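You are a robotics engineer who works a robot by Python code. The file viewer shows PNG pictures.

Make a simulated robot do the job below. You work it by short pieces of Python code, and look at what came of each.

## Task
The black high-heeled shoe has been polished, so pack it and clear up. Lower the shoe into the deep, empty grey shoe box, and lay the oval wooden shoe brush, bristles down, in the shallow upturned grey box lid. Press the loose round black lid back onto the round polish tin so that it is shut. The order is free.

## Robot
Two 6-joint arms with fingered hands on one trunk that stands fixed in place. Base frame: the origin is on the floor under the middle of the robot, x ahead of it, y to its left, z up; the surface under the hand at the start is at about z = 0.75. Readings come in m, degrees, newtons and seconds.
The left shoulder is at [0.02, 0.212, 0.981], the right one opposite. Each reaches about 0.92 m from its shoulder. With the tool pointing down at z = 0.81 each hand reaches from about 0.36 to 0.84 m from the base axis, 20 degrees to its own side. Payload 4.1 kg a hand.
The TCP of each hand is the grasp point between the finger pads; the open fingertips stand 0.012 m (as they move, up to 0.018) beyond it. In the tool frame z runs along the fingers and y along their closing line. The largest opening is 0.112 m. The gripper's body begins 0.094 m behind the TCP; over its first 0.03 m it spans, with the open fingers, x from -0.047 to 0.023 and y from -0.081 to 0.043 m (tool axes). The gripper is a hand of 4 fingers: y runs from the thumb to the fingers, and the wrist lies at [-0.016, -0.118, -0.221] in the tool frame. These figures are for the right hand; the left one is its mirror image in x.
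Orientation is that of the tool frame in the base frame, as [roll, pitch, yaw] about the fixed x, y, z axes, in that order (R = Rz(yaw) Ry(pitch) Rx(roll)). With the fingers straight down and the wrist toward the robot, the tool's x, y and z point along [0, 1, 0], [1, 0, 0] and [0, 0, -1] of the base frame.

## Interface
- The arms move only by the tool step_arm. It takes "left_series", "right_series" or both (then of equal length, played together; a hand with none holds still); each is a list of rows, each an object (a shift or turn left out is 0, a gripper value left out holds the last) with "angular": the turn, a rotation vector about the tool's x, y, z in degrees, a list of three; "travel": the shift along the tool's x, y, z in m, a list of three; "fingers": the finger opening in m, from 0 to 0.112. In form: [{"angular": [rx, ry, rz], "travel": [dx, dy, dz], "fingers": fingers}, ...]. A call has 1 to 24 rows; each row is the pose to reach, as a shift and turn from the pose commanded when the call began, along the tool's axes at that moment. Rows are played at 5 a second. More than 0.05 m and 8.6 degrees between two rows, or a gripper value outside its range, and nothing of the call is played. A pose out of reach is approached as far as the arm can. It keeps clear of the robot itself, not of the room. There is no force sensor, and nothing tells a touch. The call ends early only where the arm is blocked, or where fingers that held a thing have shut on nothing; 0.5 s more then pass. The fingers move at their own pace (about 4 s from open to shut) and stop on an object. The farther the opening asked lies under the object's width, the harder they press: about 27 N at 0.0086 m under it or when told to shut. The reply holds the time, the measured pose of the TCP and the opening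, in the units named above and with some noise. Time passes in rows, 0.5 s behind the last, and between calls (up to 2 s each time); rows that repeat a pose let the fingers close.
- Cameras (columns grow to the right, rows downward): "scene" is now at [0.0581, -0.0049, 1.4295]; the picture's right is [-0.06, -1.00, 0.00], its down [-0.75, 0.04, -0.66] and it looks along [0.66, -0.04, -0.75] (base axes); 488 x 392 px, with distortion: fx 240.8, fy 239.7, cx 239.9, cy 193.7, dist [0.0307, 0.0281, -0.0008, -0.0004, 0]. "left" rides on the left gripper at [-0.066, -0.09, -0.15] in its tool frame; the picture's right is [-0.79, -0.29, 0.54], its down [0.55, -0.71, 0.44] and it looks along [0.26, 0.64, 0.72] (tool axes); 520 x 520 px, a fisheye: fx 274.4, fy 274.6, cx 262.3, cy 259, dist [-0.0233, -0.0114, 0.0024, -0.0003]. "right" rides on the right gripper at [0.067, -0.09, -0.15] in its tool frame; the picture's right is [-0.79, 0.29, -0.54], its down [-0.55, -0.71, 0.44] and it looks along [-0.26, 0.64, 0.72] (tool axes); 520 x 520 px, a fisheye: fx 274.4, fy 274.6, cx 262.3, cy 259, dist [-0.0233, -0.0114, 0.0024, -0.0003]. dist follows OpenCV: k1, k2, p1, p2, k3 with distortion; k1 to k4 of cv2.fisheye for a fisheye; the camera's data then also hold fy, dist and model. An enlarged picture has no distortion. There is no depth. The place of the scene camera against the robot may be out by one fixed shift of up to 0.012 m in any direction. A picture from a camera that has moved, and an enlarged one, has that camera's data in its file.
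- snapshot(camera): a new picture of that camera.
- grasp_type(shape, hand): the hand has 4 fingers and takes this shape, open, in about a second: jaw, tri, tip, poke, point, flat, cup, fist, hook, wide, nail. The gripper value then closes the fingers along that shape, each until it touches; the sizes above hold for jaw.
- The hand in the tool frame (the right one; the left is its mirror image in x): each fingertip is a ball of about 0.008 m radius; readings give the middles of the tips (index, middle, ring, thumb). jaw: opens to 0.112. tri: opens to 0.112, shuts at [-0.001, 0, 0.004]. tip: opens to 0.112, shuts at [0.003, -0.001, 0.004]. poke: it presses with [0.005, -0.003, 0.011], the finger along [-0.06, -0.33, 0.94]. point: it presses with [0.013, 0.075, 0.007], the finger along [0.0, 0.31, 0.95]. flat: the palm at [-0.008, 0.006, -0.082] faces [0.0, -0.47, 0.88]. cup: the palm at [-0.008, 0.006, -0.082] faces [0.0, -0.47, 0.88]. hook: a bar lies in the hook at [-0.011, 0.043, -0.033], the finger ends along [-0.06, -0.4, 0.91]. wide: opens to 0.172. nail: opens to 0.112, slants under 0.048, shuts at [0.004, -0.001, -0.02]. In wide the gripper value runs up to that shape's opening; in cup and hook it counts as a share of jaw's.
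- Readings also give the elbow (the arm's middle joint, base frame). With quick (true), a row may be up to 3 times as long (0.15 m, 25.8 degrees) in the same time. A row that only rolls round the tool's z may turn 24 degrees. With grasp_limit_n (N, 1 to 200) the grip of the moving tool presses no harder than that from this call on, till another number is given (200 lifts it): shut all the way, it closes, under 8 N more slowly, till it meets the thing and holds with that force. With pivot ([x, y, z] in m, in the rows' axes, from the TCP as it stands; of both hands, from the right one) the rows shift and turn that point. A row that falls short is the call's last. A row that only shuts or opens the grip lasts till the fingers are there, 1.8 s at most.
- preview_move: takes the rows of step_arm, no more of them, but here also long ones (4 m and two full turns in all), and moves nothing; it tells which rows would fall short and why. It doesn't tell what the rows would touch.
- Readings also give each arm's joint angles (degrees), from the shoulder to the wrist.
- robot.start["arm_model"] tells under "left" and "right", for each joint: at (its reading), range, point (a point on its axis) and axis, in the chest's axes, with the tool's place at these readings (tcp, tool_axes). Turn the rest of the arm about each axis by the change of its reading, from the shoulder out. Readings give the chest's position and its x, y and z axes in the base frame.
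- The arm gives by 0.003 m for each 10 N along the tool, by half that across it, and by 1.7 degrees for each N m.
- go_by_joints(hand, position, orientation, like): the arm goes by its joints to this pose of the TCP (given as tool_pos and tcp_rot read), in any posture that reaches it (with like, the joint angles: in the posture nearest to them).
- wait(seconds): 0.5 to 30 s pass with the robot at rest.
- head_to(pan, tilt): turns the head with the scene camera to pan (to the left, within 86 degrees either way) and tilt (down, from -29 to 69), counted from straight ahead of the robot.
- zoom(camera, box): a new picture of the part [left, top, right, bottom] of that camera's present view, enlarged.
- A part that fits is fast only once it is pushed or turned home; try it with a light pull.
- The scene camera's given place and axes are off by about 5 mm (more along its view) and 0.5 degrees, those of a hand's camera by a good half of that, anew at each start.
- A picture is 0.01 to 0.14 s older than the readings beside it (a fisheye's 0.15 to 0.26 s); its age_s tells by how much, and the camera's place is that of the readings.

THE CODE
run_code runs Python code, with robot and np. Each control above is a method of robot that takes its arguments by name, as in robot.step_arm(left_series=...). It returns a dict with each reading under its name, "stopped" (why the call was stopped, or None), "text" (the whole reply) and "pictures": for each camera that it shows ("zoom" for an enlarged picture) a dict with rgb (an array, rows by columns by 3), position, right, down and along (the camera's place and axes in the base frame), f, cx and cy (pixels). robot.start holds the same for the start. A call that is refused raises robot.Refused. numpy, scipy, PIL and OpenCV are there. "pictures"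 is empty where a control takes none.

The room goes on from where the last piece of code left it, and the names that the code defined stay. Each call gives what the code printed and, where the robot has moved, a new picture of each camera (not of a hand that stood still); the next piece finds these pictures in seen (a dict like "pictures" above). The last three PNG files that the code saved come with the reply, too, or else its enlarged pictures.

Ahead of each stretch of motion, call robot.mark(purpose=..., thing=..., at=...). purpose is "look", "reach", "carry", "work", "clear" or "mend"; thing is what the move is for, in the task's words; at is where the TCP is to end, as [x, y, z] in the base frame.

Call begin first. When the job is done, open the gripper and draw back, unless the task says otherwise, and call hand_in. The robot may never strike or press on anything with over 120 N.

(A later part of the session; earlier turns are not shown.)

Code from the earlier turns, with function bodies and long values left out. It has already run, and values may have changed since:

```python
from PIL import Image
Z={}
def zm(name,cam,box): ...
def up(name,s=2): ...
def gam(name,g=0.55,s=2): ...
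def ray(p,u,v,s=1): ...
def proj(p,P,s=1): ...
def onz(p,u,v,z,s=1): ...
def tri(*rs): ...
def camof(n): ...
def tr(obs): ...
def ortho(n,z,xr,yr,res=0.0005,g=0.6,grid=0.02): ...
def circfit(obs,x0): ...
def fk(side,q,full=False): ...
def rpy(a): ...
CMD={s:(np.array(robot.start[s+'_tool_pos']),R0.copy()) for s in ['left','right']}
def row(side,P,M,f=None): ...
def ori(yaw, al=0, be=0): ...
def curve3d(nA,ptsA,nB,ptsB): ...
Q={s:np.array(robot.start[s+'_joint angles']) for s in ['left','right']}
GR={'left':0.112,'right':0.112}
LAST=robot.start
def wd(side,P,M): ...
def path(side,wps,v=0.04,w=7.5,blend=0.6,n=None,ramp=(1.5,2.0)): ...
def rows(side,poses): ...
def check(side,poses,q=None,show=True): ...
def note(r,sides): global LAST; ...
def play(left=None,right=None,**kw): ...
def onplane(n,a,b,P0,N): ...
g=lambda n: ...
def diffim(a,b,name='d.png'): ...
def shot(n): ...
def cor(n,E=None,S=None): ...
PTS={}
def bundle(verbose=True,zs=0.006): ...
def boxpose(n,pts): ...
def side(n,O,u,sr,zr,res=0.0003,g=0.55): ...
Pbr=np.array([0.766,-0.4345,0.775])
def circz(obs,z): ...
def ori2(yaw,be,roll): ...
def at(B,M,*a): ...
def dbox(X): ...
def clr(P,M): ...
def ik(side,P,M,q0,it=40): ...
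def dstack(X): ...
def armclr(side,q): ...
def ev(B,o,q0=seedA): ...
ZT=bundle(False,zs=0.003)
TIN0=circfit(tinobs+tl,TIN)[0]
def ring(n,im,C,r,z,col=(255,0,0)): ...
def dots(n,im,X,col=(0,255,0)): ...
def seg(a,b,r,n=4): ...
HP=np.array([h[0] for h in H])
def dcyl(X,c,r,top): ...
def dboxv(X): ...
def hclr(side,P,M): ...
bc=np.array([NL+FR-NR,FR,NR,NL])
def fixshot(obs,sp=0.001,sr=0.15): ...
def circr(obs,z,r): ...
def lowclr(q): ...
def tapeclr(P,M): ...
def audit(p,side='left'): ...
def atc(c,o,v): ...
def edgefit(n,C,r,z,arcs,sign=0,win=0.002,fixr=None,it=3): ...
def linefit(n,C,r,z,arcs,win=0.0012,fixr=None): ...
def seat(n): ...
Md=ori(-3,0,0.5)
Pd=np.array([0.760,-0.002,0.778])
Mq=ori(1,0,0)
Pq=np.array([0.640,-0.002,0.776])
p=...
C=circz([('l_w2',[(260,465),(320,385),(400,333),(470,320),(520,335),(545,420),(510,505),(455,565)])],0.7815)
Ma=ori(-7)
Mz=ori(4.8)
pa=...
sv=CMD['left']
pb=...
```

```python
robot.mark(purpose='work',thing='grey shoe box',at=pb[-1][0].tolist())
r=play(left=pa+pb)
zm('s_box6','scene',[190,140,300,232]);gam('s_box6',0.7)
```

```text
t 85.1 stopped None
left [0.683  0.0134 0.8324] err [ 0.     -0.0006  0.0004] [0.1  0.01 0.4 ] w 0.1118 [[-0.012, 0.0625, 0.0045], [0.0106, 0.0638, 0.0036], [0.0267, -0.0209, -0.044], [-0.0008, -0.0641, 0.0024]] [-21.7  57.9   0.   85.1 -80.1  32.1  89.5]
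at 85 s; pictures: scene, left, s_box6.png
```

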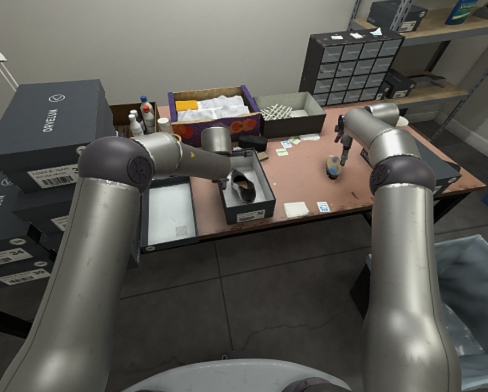

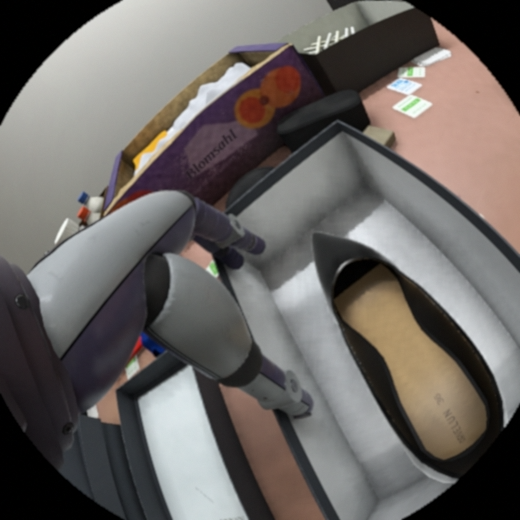

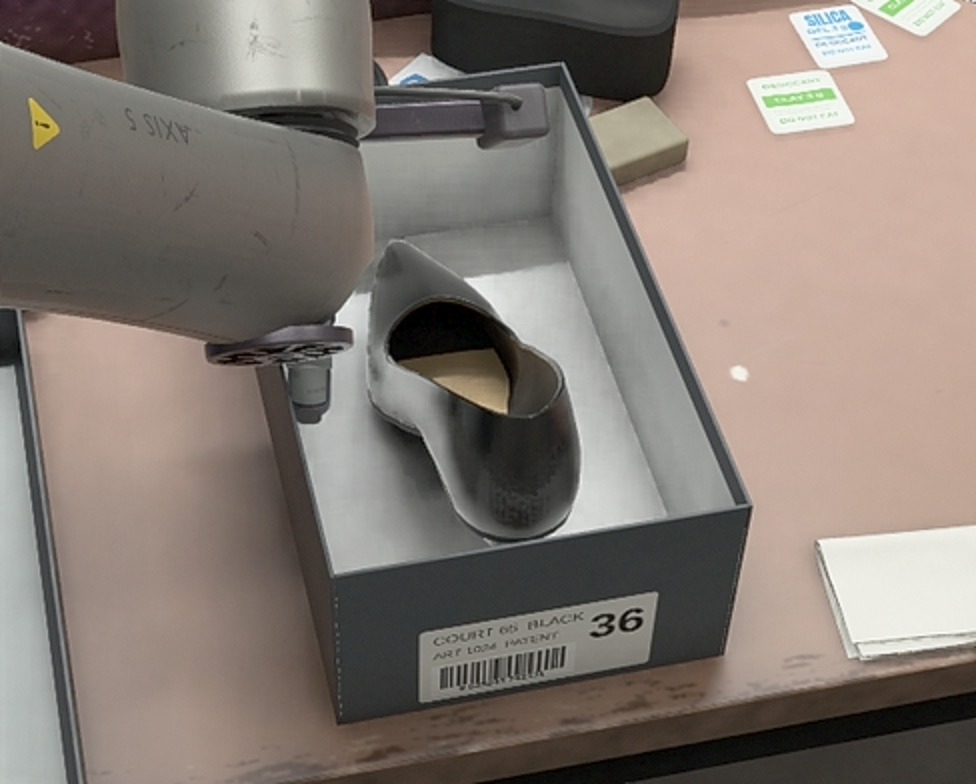

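```python
FR,NR,NL=[onz(cor('s_box6'),a,b,0.843,2) for a,b in [(562,62),(753,505),(332,577)]]
bc=np.array([NL+FR-NR,FR,NR,NL]);c0=np.array([PTS[k] for k in ['boxFL','boxFR','boxNR','boxNL']]);print(bc,np.linalg.norm((bc-c0)[:,:2],axis=1))
robot.mark(purpose='reach',thing='oval wooden shoe brush',at=Pbr.tolist())
r=robot.grasp_type(shape='wide',hand='right');note(r,['right']);GR['right']=0.172
pL=path('left',[([0.682,0.009,0.875],ori(5),None,0.025),([0.62,0.015,0.95],ori(8)),([0.42,0.08,1.05],ori(8)),([0.29,0.19,1.10],ori(0))],blend=0.7)
print(len(pL));audit(pL)
print([round(float(dstack(P+(HP*[-1,1,1])@M.T)),3) for P,M,f in pL])
zm('r_b2','right',[130,190,370,450]);gam('r_b2',0.7)
Image.fromarray(ortho('r_b2',0.778,(0.68,0.86),(-0.50,-0.36),0.0003,grid=0.01)).save('o2.png')
```

```text
[[ 0.7852  0.0473  0.843 ]
 [ 0.8127 -0.1109  0.843 ]
 [ 0.5434 -0.1583  0.843 ]
 [ 0.5158 -0.      0.843 ]] [0.0153 0.0161 0.0181 0.017 ]
t 86.0 stopped None
right [ 0.7575 -0.4311  0.8598] err [-0.0025  0.0014 -0.0002] [-0.08  0.12  0.2 ] w 0.1703 [[0.0151, 0.0919, -0.0193], [-0.0113, 0.0912, -0.0159], [-0.0373, 0.091, -0.0201], [-0.0015, -0.0916, -0.0173]] [ 10.   59.2   0.   44.1 -29.6  34.7  13.6]
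17
[0.683 0.008 0.838] box 0.036 stack 0.100 low 0.112 tape 0.129 wd 0.582 sv -0.040 e 0.0000 [-22.  57.   0.  85. -78.  32.  88.]
[0.68  0.006 0.86 ] box 0.057 stack 0.108 low 0.132 tape 0.146 wd 0.584 sv -0.041 e 0.0000 [-24.  56.   0.  84. -74.  34.  84.]
[0.669 0.005 0.886] box 0.082 stack 0.119 low 0.152 tape 0.171 wd 0.579 sv -0.044 e 0.0000 [-25.  52.   0.  86. -71.  36.  82.]
[0.648 0.007 0.914] box 0.108 stack 0.133 low 0.176 tape 0.202 wd 0.567 sv -0.048 e 0.0000 [-27.  48.   0.  89. -69.  38.  83.]
[0.622 0.011 0.94 ] box 0.133 stack 0.147 low 0.201 tape 0.232 wd 0.552 sv -0.052 e 0.0000 [-29.  43.   0.  94. -68.  40.  84.]
[0.593 0.019 0.961] box 0.153 stack 0.158 low 0.227 tape 0.260 wd 0.531 sv -0.055 e 0.0000 [-31.  38.   0. 100. -69.  41.  86.]
[0.56  0.029 0.978] box 0.171 stack 0.166 low 0.253 tape 0.287 wd 0.507 sv -0.058 e 0.0000 [-33.  32.   0. 107. -69.  41.  88.]
[0.528 0.04  0.994] box 0.191 stack 0.154 low 0.280 tape 0.315 wd 0.484 sv -0.061 e 0.0000 [-34.  27.   0. 113. -68.  42.  89.]
[0.496 0.05  1.01 ] box 0.215 stack 0.150 low 0.304 tape 0.344 wd 0.464 sv -0.065 e 0.0000 [-37.  21.   0. 117. -67.  44.  90.]
[0.463 0.061 1.026] box 0.243 stack 0.153 low 0.331 tape 0.375 wd 0.445 sv -0.069 e 0.0000 [-39.  16.   0. 122. -65.  46.  89.]
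[0.431 0.074 1.042] box 0.273 stack 0.161 low 0.360 tape 0.406 wd 0.428 sv -0.075 e 0.0000 [-42.  11.   0. 125. -62.  48.  88.]
[0.401 0.092 1.055] box 0.303 stack 0.168 low 0.388 tape 0.433 wd 0.412 sv -0.079 e 0.0000 [-44.   5.   0. 129. -59.  50.  85.]
[0.373 0.114 1.066] box 0.333 stack 0.176 low 0.399 tape 0.459 wd 0.397 sv -0.084 e 0.0000 [-45.  -2.   0. 132. -56.  52.  81.]
[0.345 0.138 1.077] box 0.366 stack 0.191 low 0.410 tape 0.485 wd 0.385 sv -0.088 e 0.0000 [-47.  -8.   0. 134. -53.  54.  76.]
[0.317 0.162 1.087] box 0.398 stack 0.210 low 0.421 tape 0.513 wd 0.377 sv -0.091 e 0.0000 [-49. -15.   0. 135. -49.  58.  71.]
[0.297 0.179 1.095] box 0.423 stack 0.226 low 0.429 tape 0.534 wd 0.373 sv -0.089 e 0.0000 [-51. -19.   0. 136. -47.  61.  67.]
[0.29  0.185 1.098] box 0.432 stack 0.232 low 0.431 tape 0.541 wd 0.373 sv -0.088 e 0.0000 [-52. -21.   0. 136. -46.  63.  66.]
every row is in reach
[0.244, 0.245, 0.245, 0.241, 0.232, 0.217, 0.198, 0.179, 0.161, 0.143, 0.126, 0.106, 0.087, 0.07, 0.069, 0.08, 0.085]
at 86 s; pictures: scene, right, r_b2.png, o2.png
```

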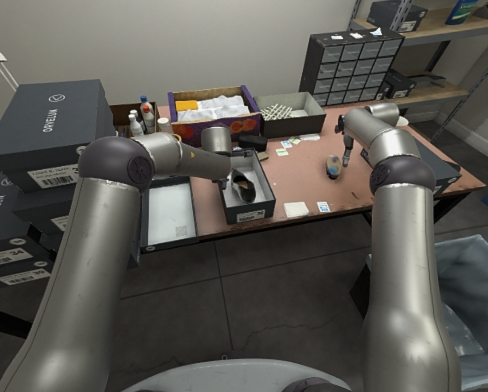

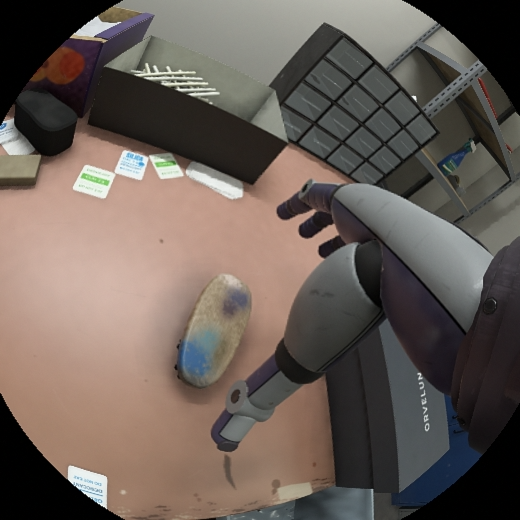

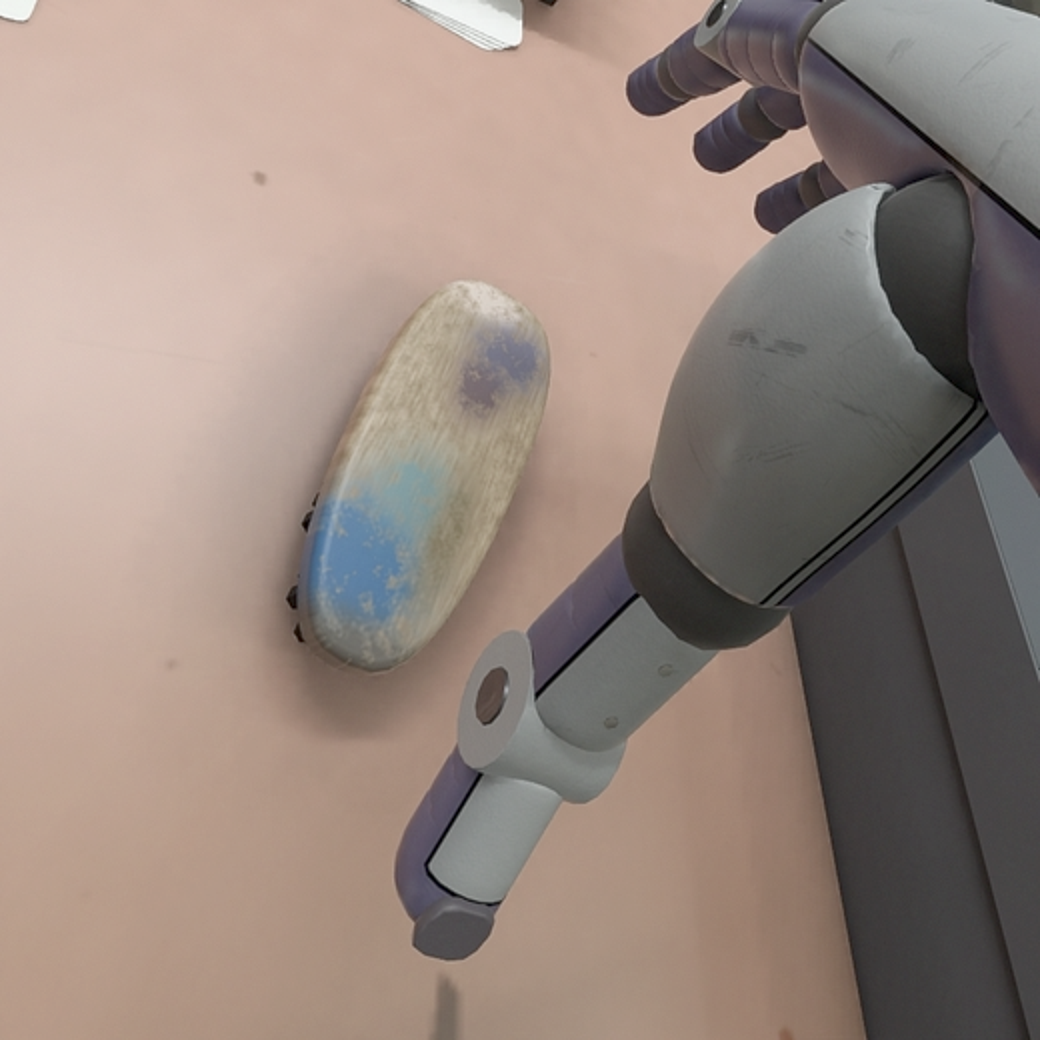

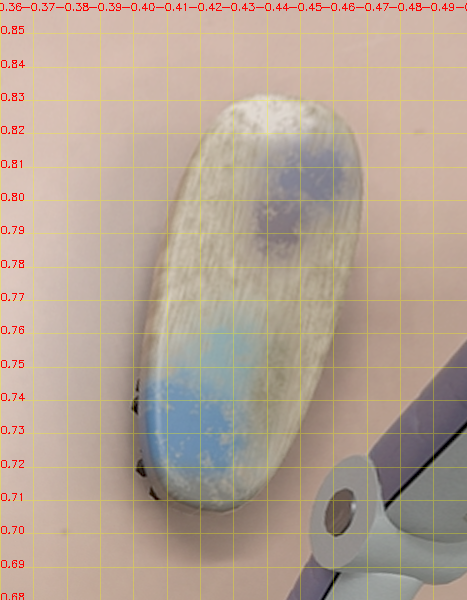

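```python
Pbr=np.array([0.7685,-0.436,0.7755]);Mbr=ori(-12,0,1.5)
pR=path('right',[(Pbr+[-0.002,0,0.035],ori(-12,0,2),0.158,0.012),(Pbr,Mbr,0.143,0.008)],n=len(pL))
check('right',pR[-2:])
robot.mark(purpose='reach',thing='oval wooden shoe brush',at=Pbr.tolist())
r=play(left=pL,right=pR)
zm('r_b3','right',[130,190,370,450]);gam('r_b3',0.7)
zm('s_b3','scene',[308,140,360,190]);gam('s_b3',0.7)
zm('s_all','scene',[160,125,310,235]);gam('s_all',0.7)
```

```text
[ 0.768 -0.436  0.777] f 0.143 wd 0.660 [ 13.  71.   0.  32. -25.  35.   8.] 0.0000 elbow [ 0.37 -0.32  1.04]
[ 0.768 -0.436  0.776] f 0.143 wd 0.660 [ 13.  71.   0.  32. -25.  35.   8.] 0.0000 elbow [ 0.38 -0.32  1.03]
t 89.9 stopped None
left [0.292  0.1895 1.0974] err [ 0.002  -0.0005 -0.0026] [-0.  -0.  -0.1] w 0.107 [[-0.012, 0.0625, 0.0045], [0.0112, 0.0634, 0.0049], [0.0267, -0.0209, -0.044], [-0.0008, -0.0641, 0.0024]] [-51.4 -20.8   0.  135.6 -46.3  62.4  65.9]
right [ 0.7694 -0.4368  0.7797] err [ 0.0009 -0.0008  0.0042] [-0.07 -0.8  -0.  ] w 0.1442 [[0.0135, 0.0747, -0.0062], [-0.0106, 0.0753, -0.0064], [-0.0356, 0.0795, -0.0101], [-0.0003, -0.064, -0.0006]] [ 12.6  69.4   0.   35.4 -26.8  32.8   9.3]
at 90 s; pictures: scene, right, left, r_b3.png, s_b3.png, s_all.png
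```

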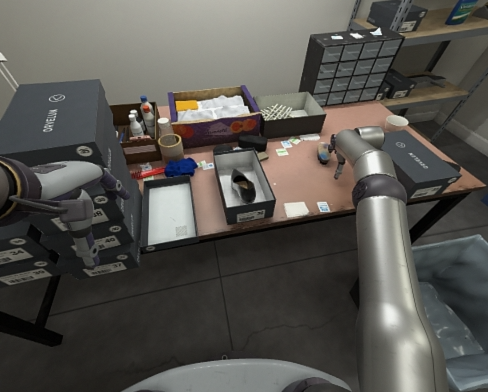

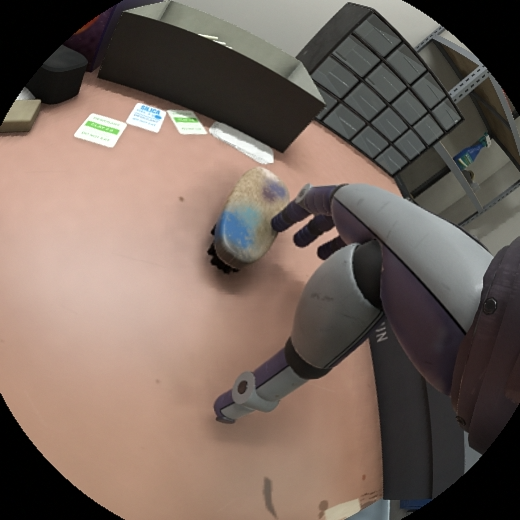

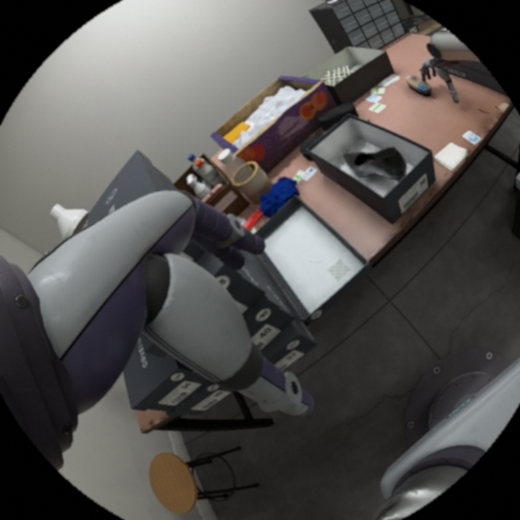

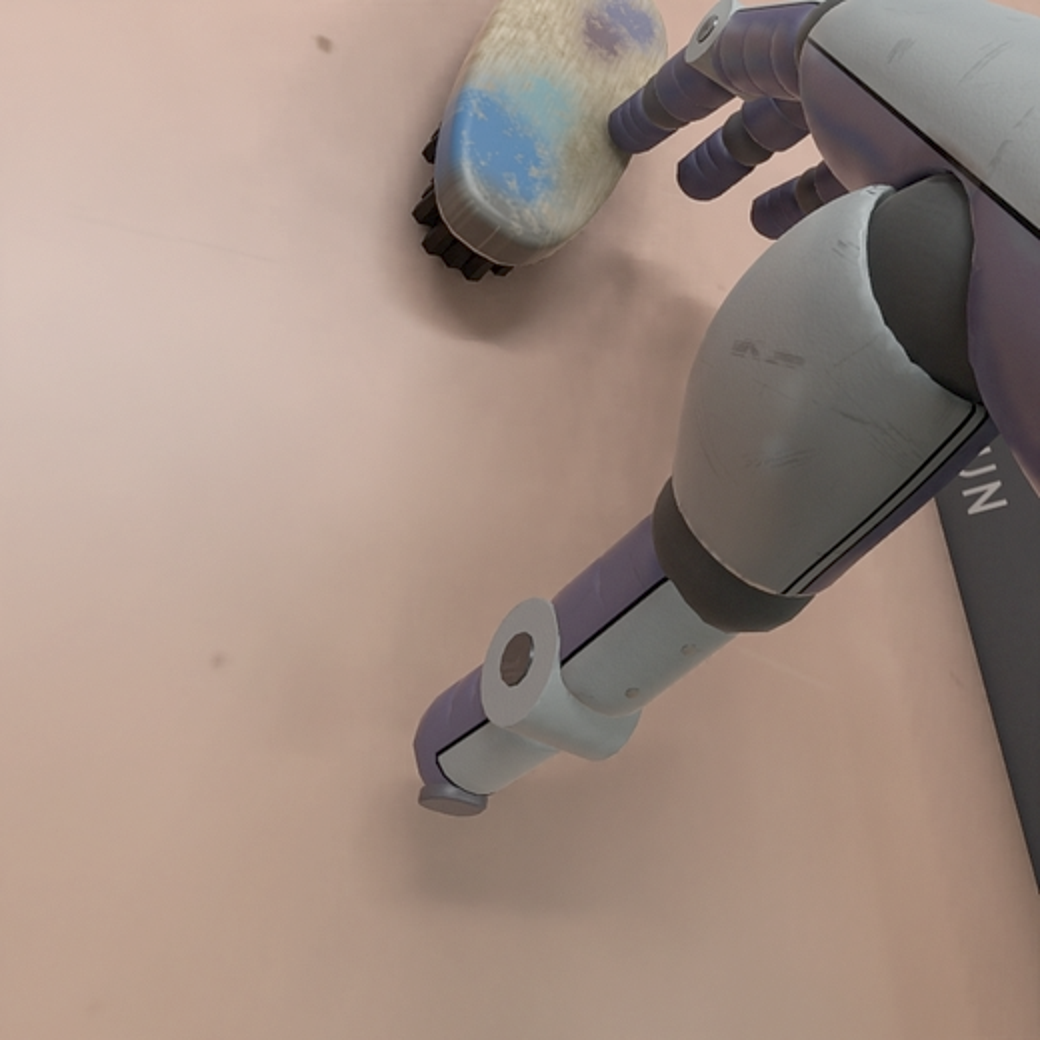

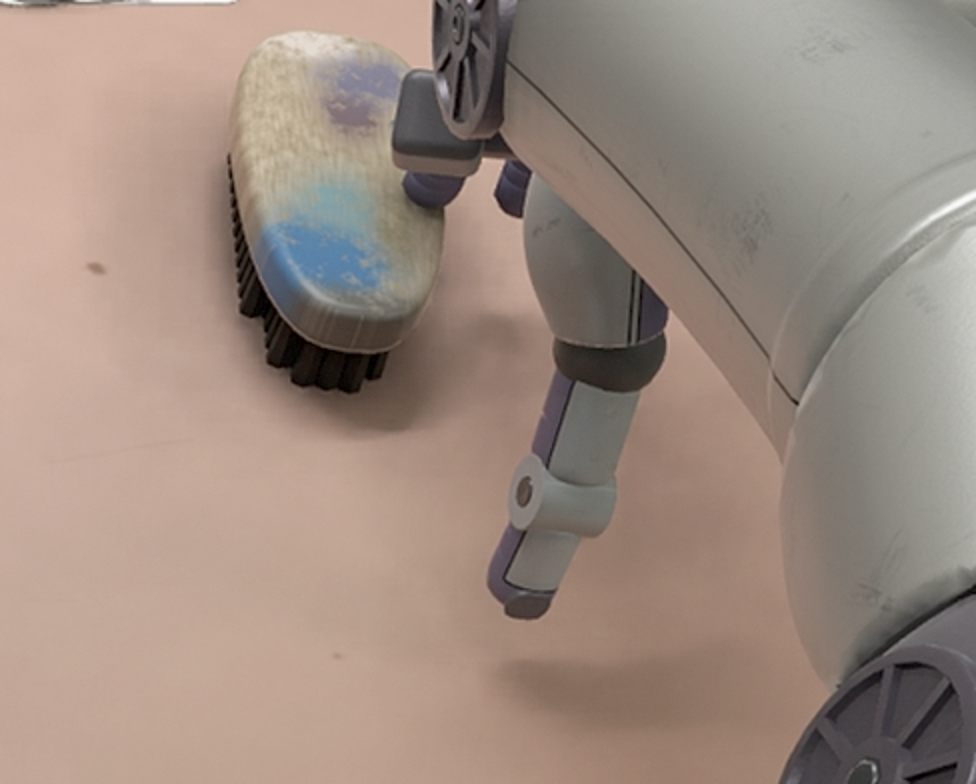

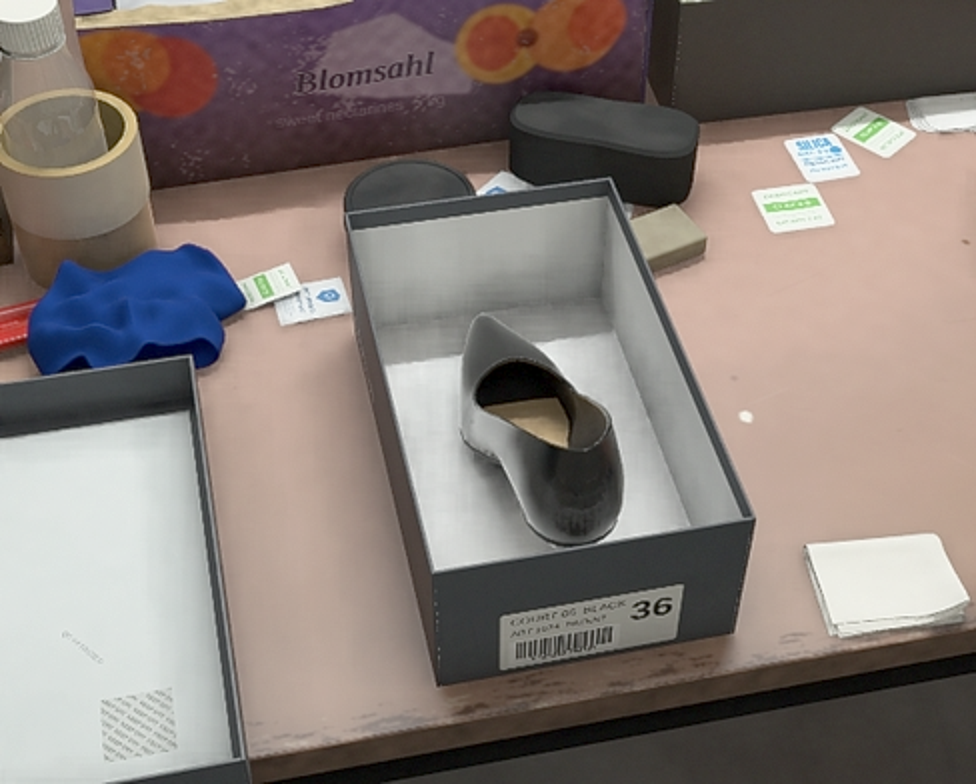

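```python
P,M=fk('right',Q['right']);print(P,P-CMD['right'][0]);P=np.array(LAST['right_tool_pos']);M=rpy(LAST['right_tcp_rot']);print(P+np.array(LAST['right_fingertips'])@M.T)
zm('r_b4','right',[190,150,330,290]);gam('r_b4',0.7)
zm('l_b4','left',[398,52,468,112]);gam('l_b4',0.7)
Image.fromarray(np.hstack([ortho(n,0.779,(0.77,0.95),(-0.49,-0.35),0.0003,grid=0.01) for n in ['r_b4','s_b3']])).save('o2.png')
```

```text
[ 0.769  -0.4364  0.7795] [ 0.0005 -0.0004  0.004 ]
[[ 0.845  -0.4391  0.7889]
 [ 0.8405 -0.4628  0.7891]
 [ 0.8393 -0.4881  0.7929]
 [ 0.7068 -0.4238  0.7777]]
at 90 s; pictures: r_b4.png, l_b4.png, o2.png
```

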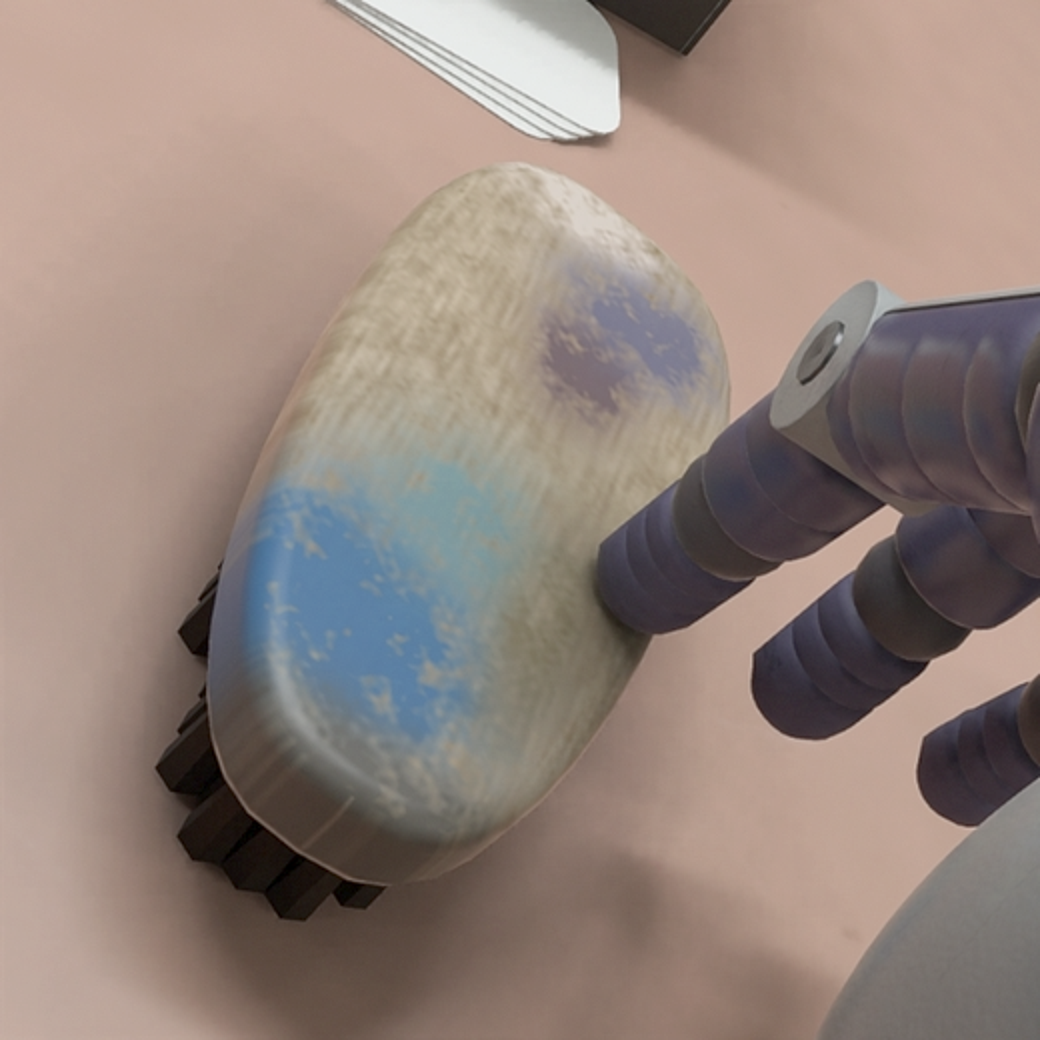

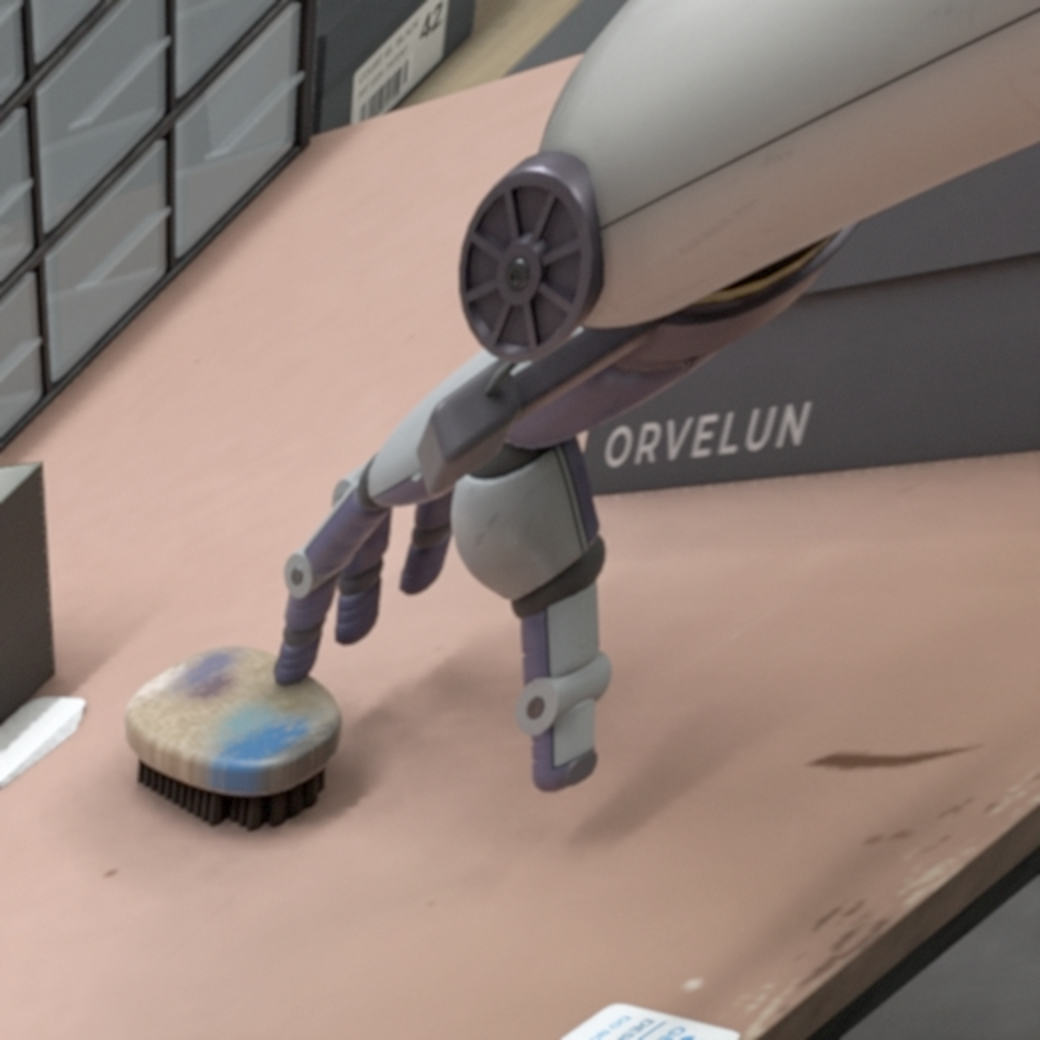

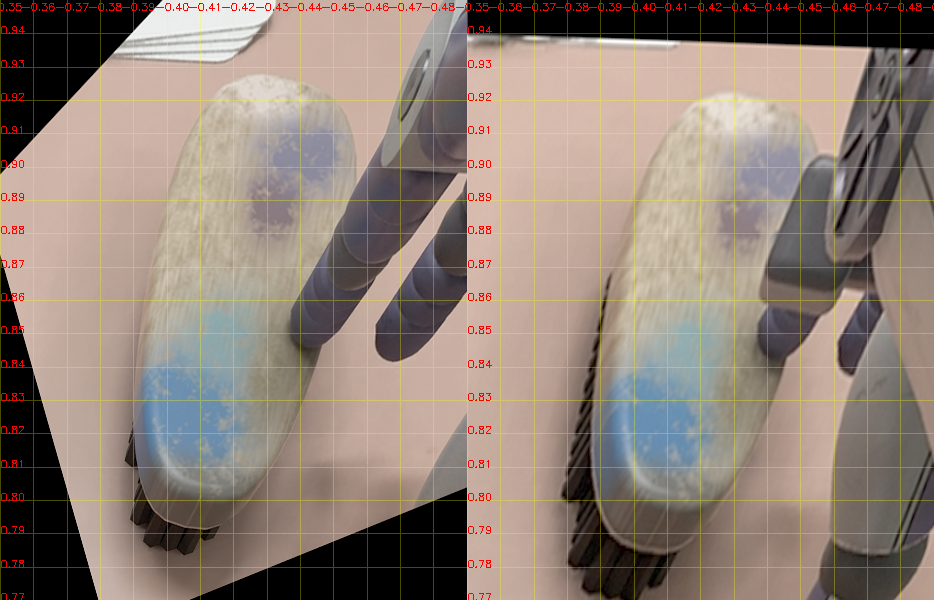

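```python
Z['s_full']=seen['scene'];print('closed box',[onz(cor('s_full'),a,b,ZT) for a,b in [(399,202),(360,157)]],'sachet',[onz(cor('s_full'),a,b,ZT) for a,b in [(317,202),(327,201),(330,211)]])
Mw=ori(-12,0,3);fm=np.array([0.0015,0.075,-0.006]);zf=0.7875
def atf(B,M,*a): return (np.array(B)-M@fm,M)+a
p=path('right',[atf([0.841,-0.447,0.799],Mw,None,0.01),atf([0.843,-0.418,0.799],Mw,None,0.016),atf([0.843,-0.4165,zf],Mw,None,0.005)],blend=0.25)
sv=CMD['right'];CMD['right']=p[-1][:2]
p2=path('right',[atf([0.79,-0.409,zf],ori(-13,0,3),None,0.011)],blend=0);CMD['right']=sv
check('right',p+p2)
robot.mark(purpose='mend',thing='oval wooden shoe brush',at=[0.595,-0.37,0.778])
r=play(right=p+p2)
zm('r_b5','right',[190,150,330,290]);gam('r_b5',0.7)
```

```text
closed box [array([ 0.5907, -0.6256,  0.7486]), array([ 0.8472, -0.5833,  0.7486])] sachet [array([ 0.6028, -0.3299,  0.7486]), array([ 0.606 , -0.3678,  0.7486]), array([ 0.5598, -0.3648,  0.7486])]
[ 0.768 -0.435  0.778] f 0.143 wd 0.658 [ 13.  70.   0.  34. -26.  34.   9.] 0.0000 elbow [ 0.37 -0.32  1.04]
[ 0.768 -0.433  0.786] f 0.143 wd 0.654 [ 12.  67.   0.  40. -29.  31.  12.] 0.0000 elbow [ 0.37 -0.32  1.06]
[ 0.768 -0.423  0.789] f 0.143 wd 0.650 [ 12.  66.   0.  44. -33.  28.  16.] 0.0000 elbow [ 0.37 -0.32  1.07]
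[ 0.769 -0.409  0.789] f 0.143 wd 0.647 [ 11.  65.   0.  48. -37.  26.  22.] 0.0000 elbow [ 0.37 -0.32  1.08]
[ 0.77  -0.404  0.786] f 0.143 wd 0.646 [ 10.  65.   0.  50. -39.  25.  24.] 0.0000 elbow [ 0.37 -0.32  1.08]
[ 0.77  -0.403  0.782] f 0.143 wd 0.645 [ 11.  65.   0.  50. -40.  25.  25.] 0.0000 elbow [ 0.37 -0.32  1.08]
[ 0.77  -0.403  0.779] f 0.143 wd 0.645 [ 11.  65.   0.  50. -40.  24.  25.] 0.0000 elbow [ 0.37 -0.32  1.08]
[ 0.77  -0.402  0.778] f 0.143 wd 0.645 [ 11.  65.   0.  51. -41.  24.  26.] 0.0000 elbow [ 0.37 -0.32  1.08]
[ 0.766 -0.402  0.778] f 0.143 wd 0.642 [ 11.  64.   0.  53. -43.  23.  28.] 0.0000 elbow [ 0.36 -0.32  1.08]
[ 0.757 -0.4    0.778] f 0.143 wd 0.632 [ 11.  61.   0.  61. -52.  19.  37.] 0.0000 elbow [ 0.36 -0.33  1.1 ]
[ 0.747 -0.399  0.778] f 0.143 wd 0.622 [ 12.  59.   0.  68. -62.  16.  48.] 0.0000 elbow [ 0.35 -0.34  1.11]
[ 0.737 -0.397  0.778] f 0.143 wd 0.612 [ 14.  56.   0.  73. -74.  14.  60.] 0.0000 elbow [ 0.34 -0.34  1.12]
[ 0.727 -0.395  0.778] f 0.143 wd 0.602 [ 15.  55.   0.  78. -86.  13.  71.] 0.0000 elbow [ 0.33 -0.35  1.13]
[ 0.719 -0.394  0.778] f 0.143 wd 0.594 [ 16.  53.   0.  81. -94.  12.  79.] 0.0000 elbow [ 0.33 -0.36  1.13]
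[ 0.717 -0.394  0.778] f 0.143 wd 0.592 [ 16.  53.   0.  82. -96.  12.  81.] 0.0000 elbow [ 0.33 -0.36  1.14]
t 93.2 stopped None
right [ 0.7158 -0.3933  0.7787] err [-0.0012  0.0004  0.0011] [-0.22 -0.05  0.5 ] w 0.1442 [[0.0138, 0.0773, -0.0071], [-0.0112, 0.0799, -0.0072], [-0.0356, 0.0795, -0.0101], [-0.0001, -0.0804, -0.0068]] [ 16.1  52.5   0.   82.3 -97.4  12.   81.5]
at 93 s; pictures: scene, right, r_b5.png
```

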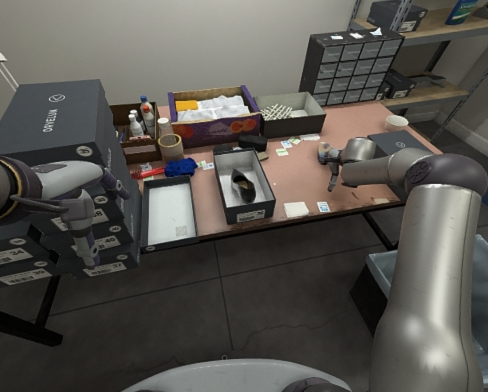

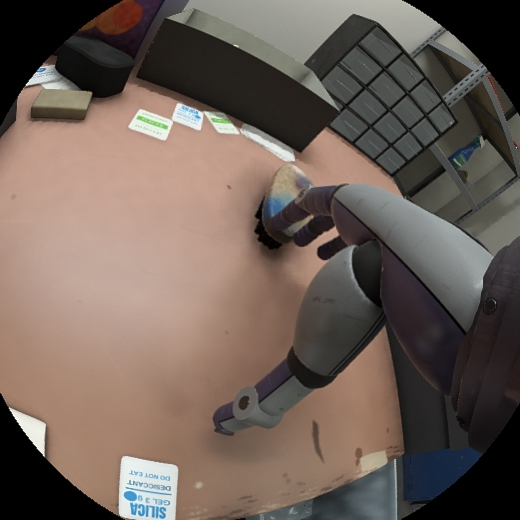

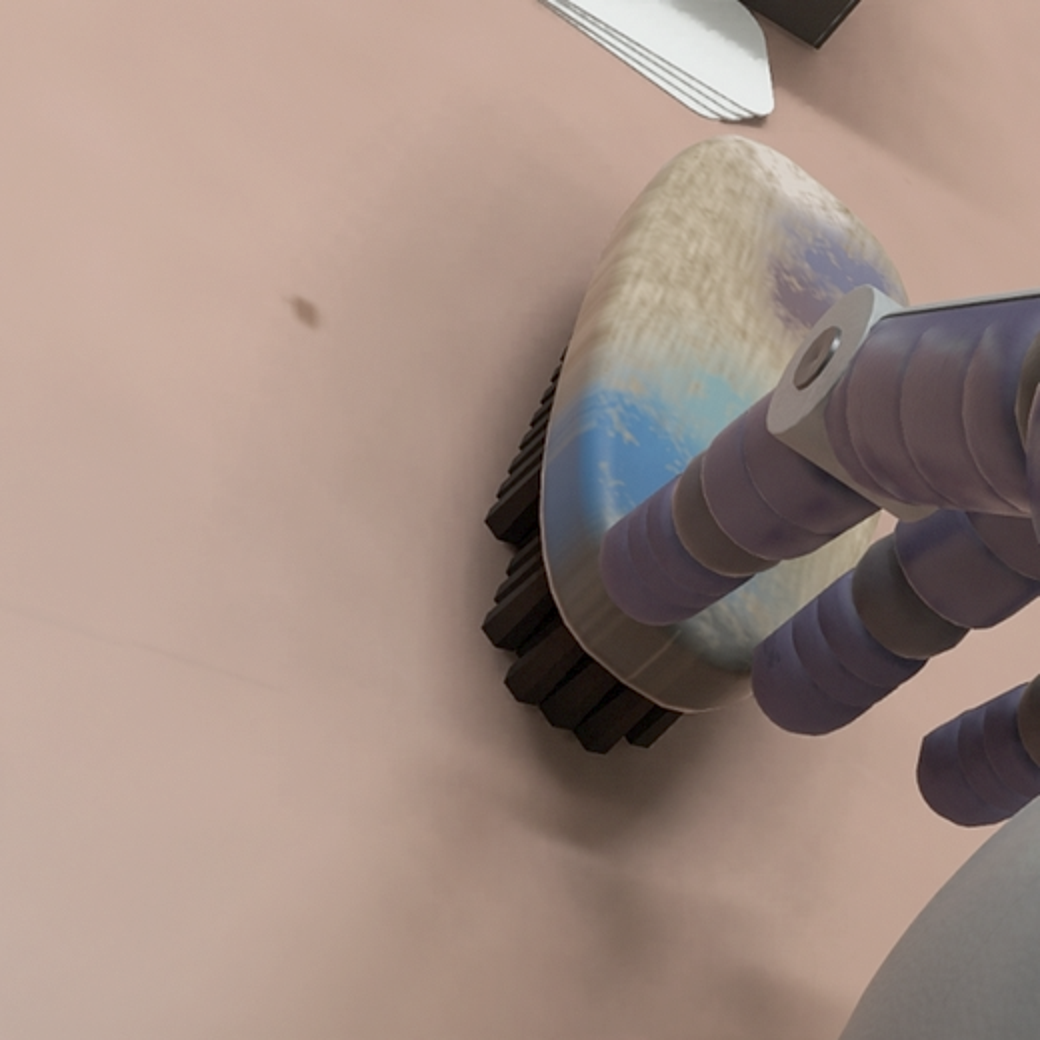

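```python
zm('s_b5','scene',[300,132,352,182]);gam('s_b5',0.7)
Image.fromarray(np.hstack([ortho(n,0.779,(0.77,0.95),(-0.49,-0.35),0.0003,grid=0.01) for n in ['r_b5','s_b5']])).save('o2.png')
P,M=fk('right',Q['right']);print(P+np.array(LAST['right_fingertips'])@M.T)
sdR=np.array([10,65,0,60,-60,25,30.])
u=np.array([np.cos(np.radians(-12)),np.sin(np.radians(-12)),0]);Cb=np.array([0.858,-0.419,0.774])
for s in [-0.04,-0.03,-0.015,0]:
  for yaw in [78,65,55]:
    for al in [-40,-45,-50,-55,-60,-65]:
        M=ori(yaw,al);P=Cb+u*s-M@[0.004,0,0.004]
        q,e=ik('right',P,M,np.array([10,65,0,60,90,25,-150.]),80)
        if e<1e-4:
            X=P+HP@M.T;pts,ax=fk('right',q,True)[2:];A=pts[4]+ax[4]*((pts[5]-pts[4])@ax[4])
            print(s,yaw,al,'wd %.3f sv %.3f'%(wd('right',P,M),ik.sv),q.round(),'cam z %.3f'%X[-1,2],'link',A.round(3));break
```

```text
[[ 0.7934 -0.3971  0.7898]
 [ 0.7905 -0.422   0.7901]
 [ 0.7847 -0.4457  0.7931]
 [ 0.6367 -0.3764  0.7811]]
-0.04 78 -65 wd 0.651 sv 0.025 [  23.   77.    0.   17.   56.   47. -163.] cam z 0.783 link [ 0.621 -0.474  0.947]
-0.04 65 -50 wd 0.651 sv 0.027 [  17.   75.    0.   21.   33.   37. -128.] cam z 0.828 link [ 0.643 -0.416  0.983]
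-0.04 55 -45 wd 0.649 sv 0.034 [  14.   73.    0.   28.   20.   28. -108.] cam z 0.843 link [ 0.65  -0.379  0.987]
-0.03 65 -55 wd 0.649 sv 0.030 [  18.   75.    0.   22.   40.   33. -138.] cam z 0.813 link [ 0.641 -0.419  0.973]
-0.03 55 -50 wd 0.646 sv 0.036 [  14.   73.    0.   29.   25.   22. -116.] cam z 0.828 link [ 0.649 -0.377  0.977]
-0.015 65 -60 wd 0.653 sv 0.020 [  18.   79.    0.   15.   43.   33. -142.] cam z 0.798 link [ 0.643 -0.419  0.959]
-0.015 55 -55 wd 0.649 sv 0.029 [  14.   76.    0.   25.   29.   20. -123.] cam z 0.813 link [ 0.653 -0.375  0.966]
0 55 -60 wd 0.654 sv 0.020 [  14.   80.    0.   17.   32.   20. -128.] cam z 0.798 link [ 0.656 -0.373  0.952]
at 93 s; pictures: s_b5.png, o2.png
```

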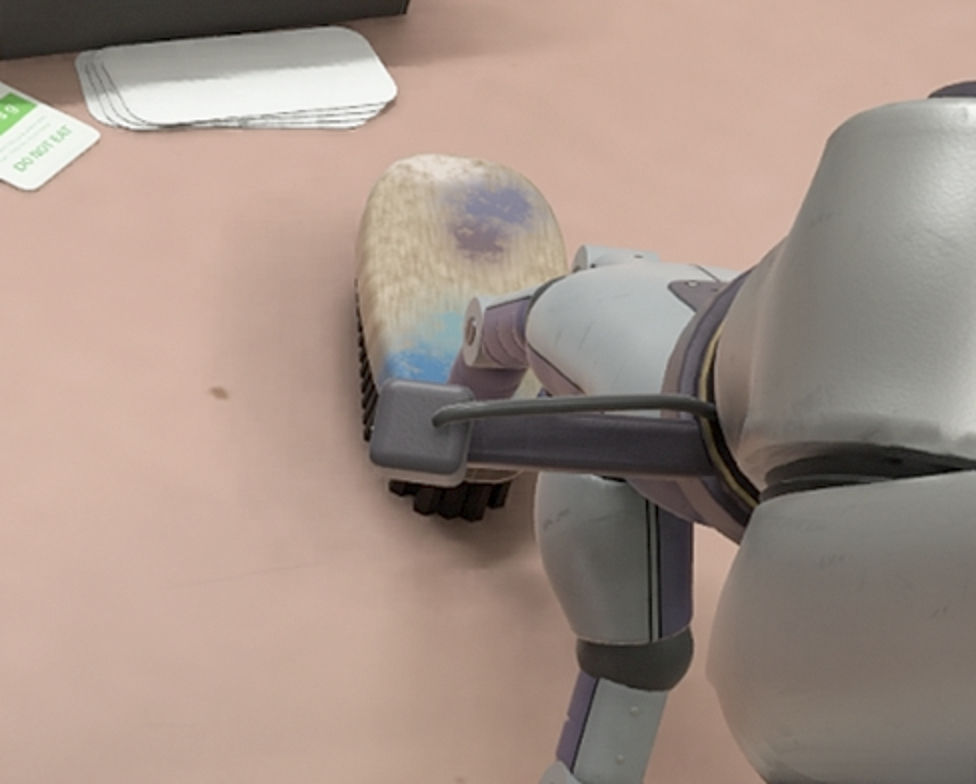

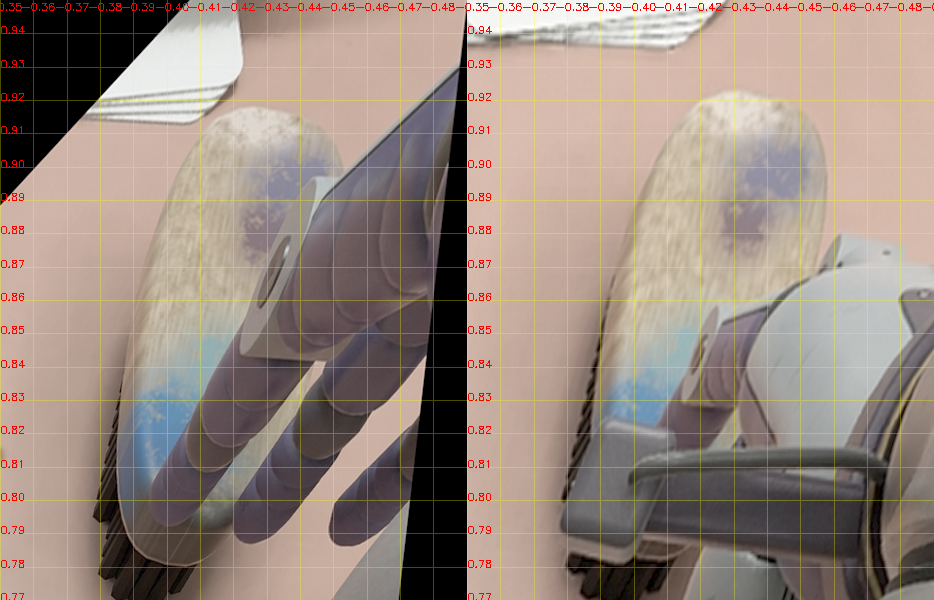

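```python
Mw=ori(-13,0,4);fm=np.array([0.0013,0.0786,-0.0071]);zf=0.7853
p=path('right',[atf([0.805,-0.410,0.798],Mw,None,0.02),atf([0.846,-0.417,0.798],Mw,None,0.02),atf([0.848,-0.4172,zf],Mw,None,0.005)],blend=0.25)
sv=CMD['right'];CMD['right']=p[-1][:2]
p2=path('right',[atf([0.823,-0.413,zf],ori(-14,0,4),None,0.008)],blend=0);CMD['right']=sv
r=play(right=p+p2);P,M=fk('right',Q['right']);print(P-CMD['right'][0])
zm('r_b6','right',[190,150,330,290]);gam('r_b6',0.7)
zm('s_b6','scene',[300,132,352,182]);diffim('s_b5','s_b6')
```

```text
t 96.2 stopped None
right [ 0.7487 -0.3963  0.7775] err [ 0.0016 -0.0009  0.0048] [-0.27 -0.66  0.2 ] w 0.1423 [[0.0139, 0.0789, -0.0058], [-0.0108, 0.0813, -0.0058], [-0.0356, 0.0795, -0.0101], [-0.0001, -0.0804, -0.0068]] [ 13.9  57.6   0.   72.3 -82.6  14.   68.4]
[ 0.0012 -0.0009  0.0044]
at 96 s; pictures: scene, right, r_b6.png, s_b6.png, d.png
```

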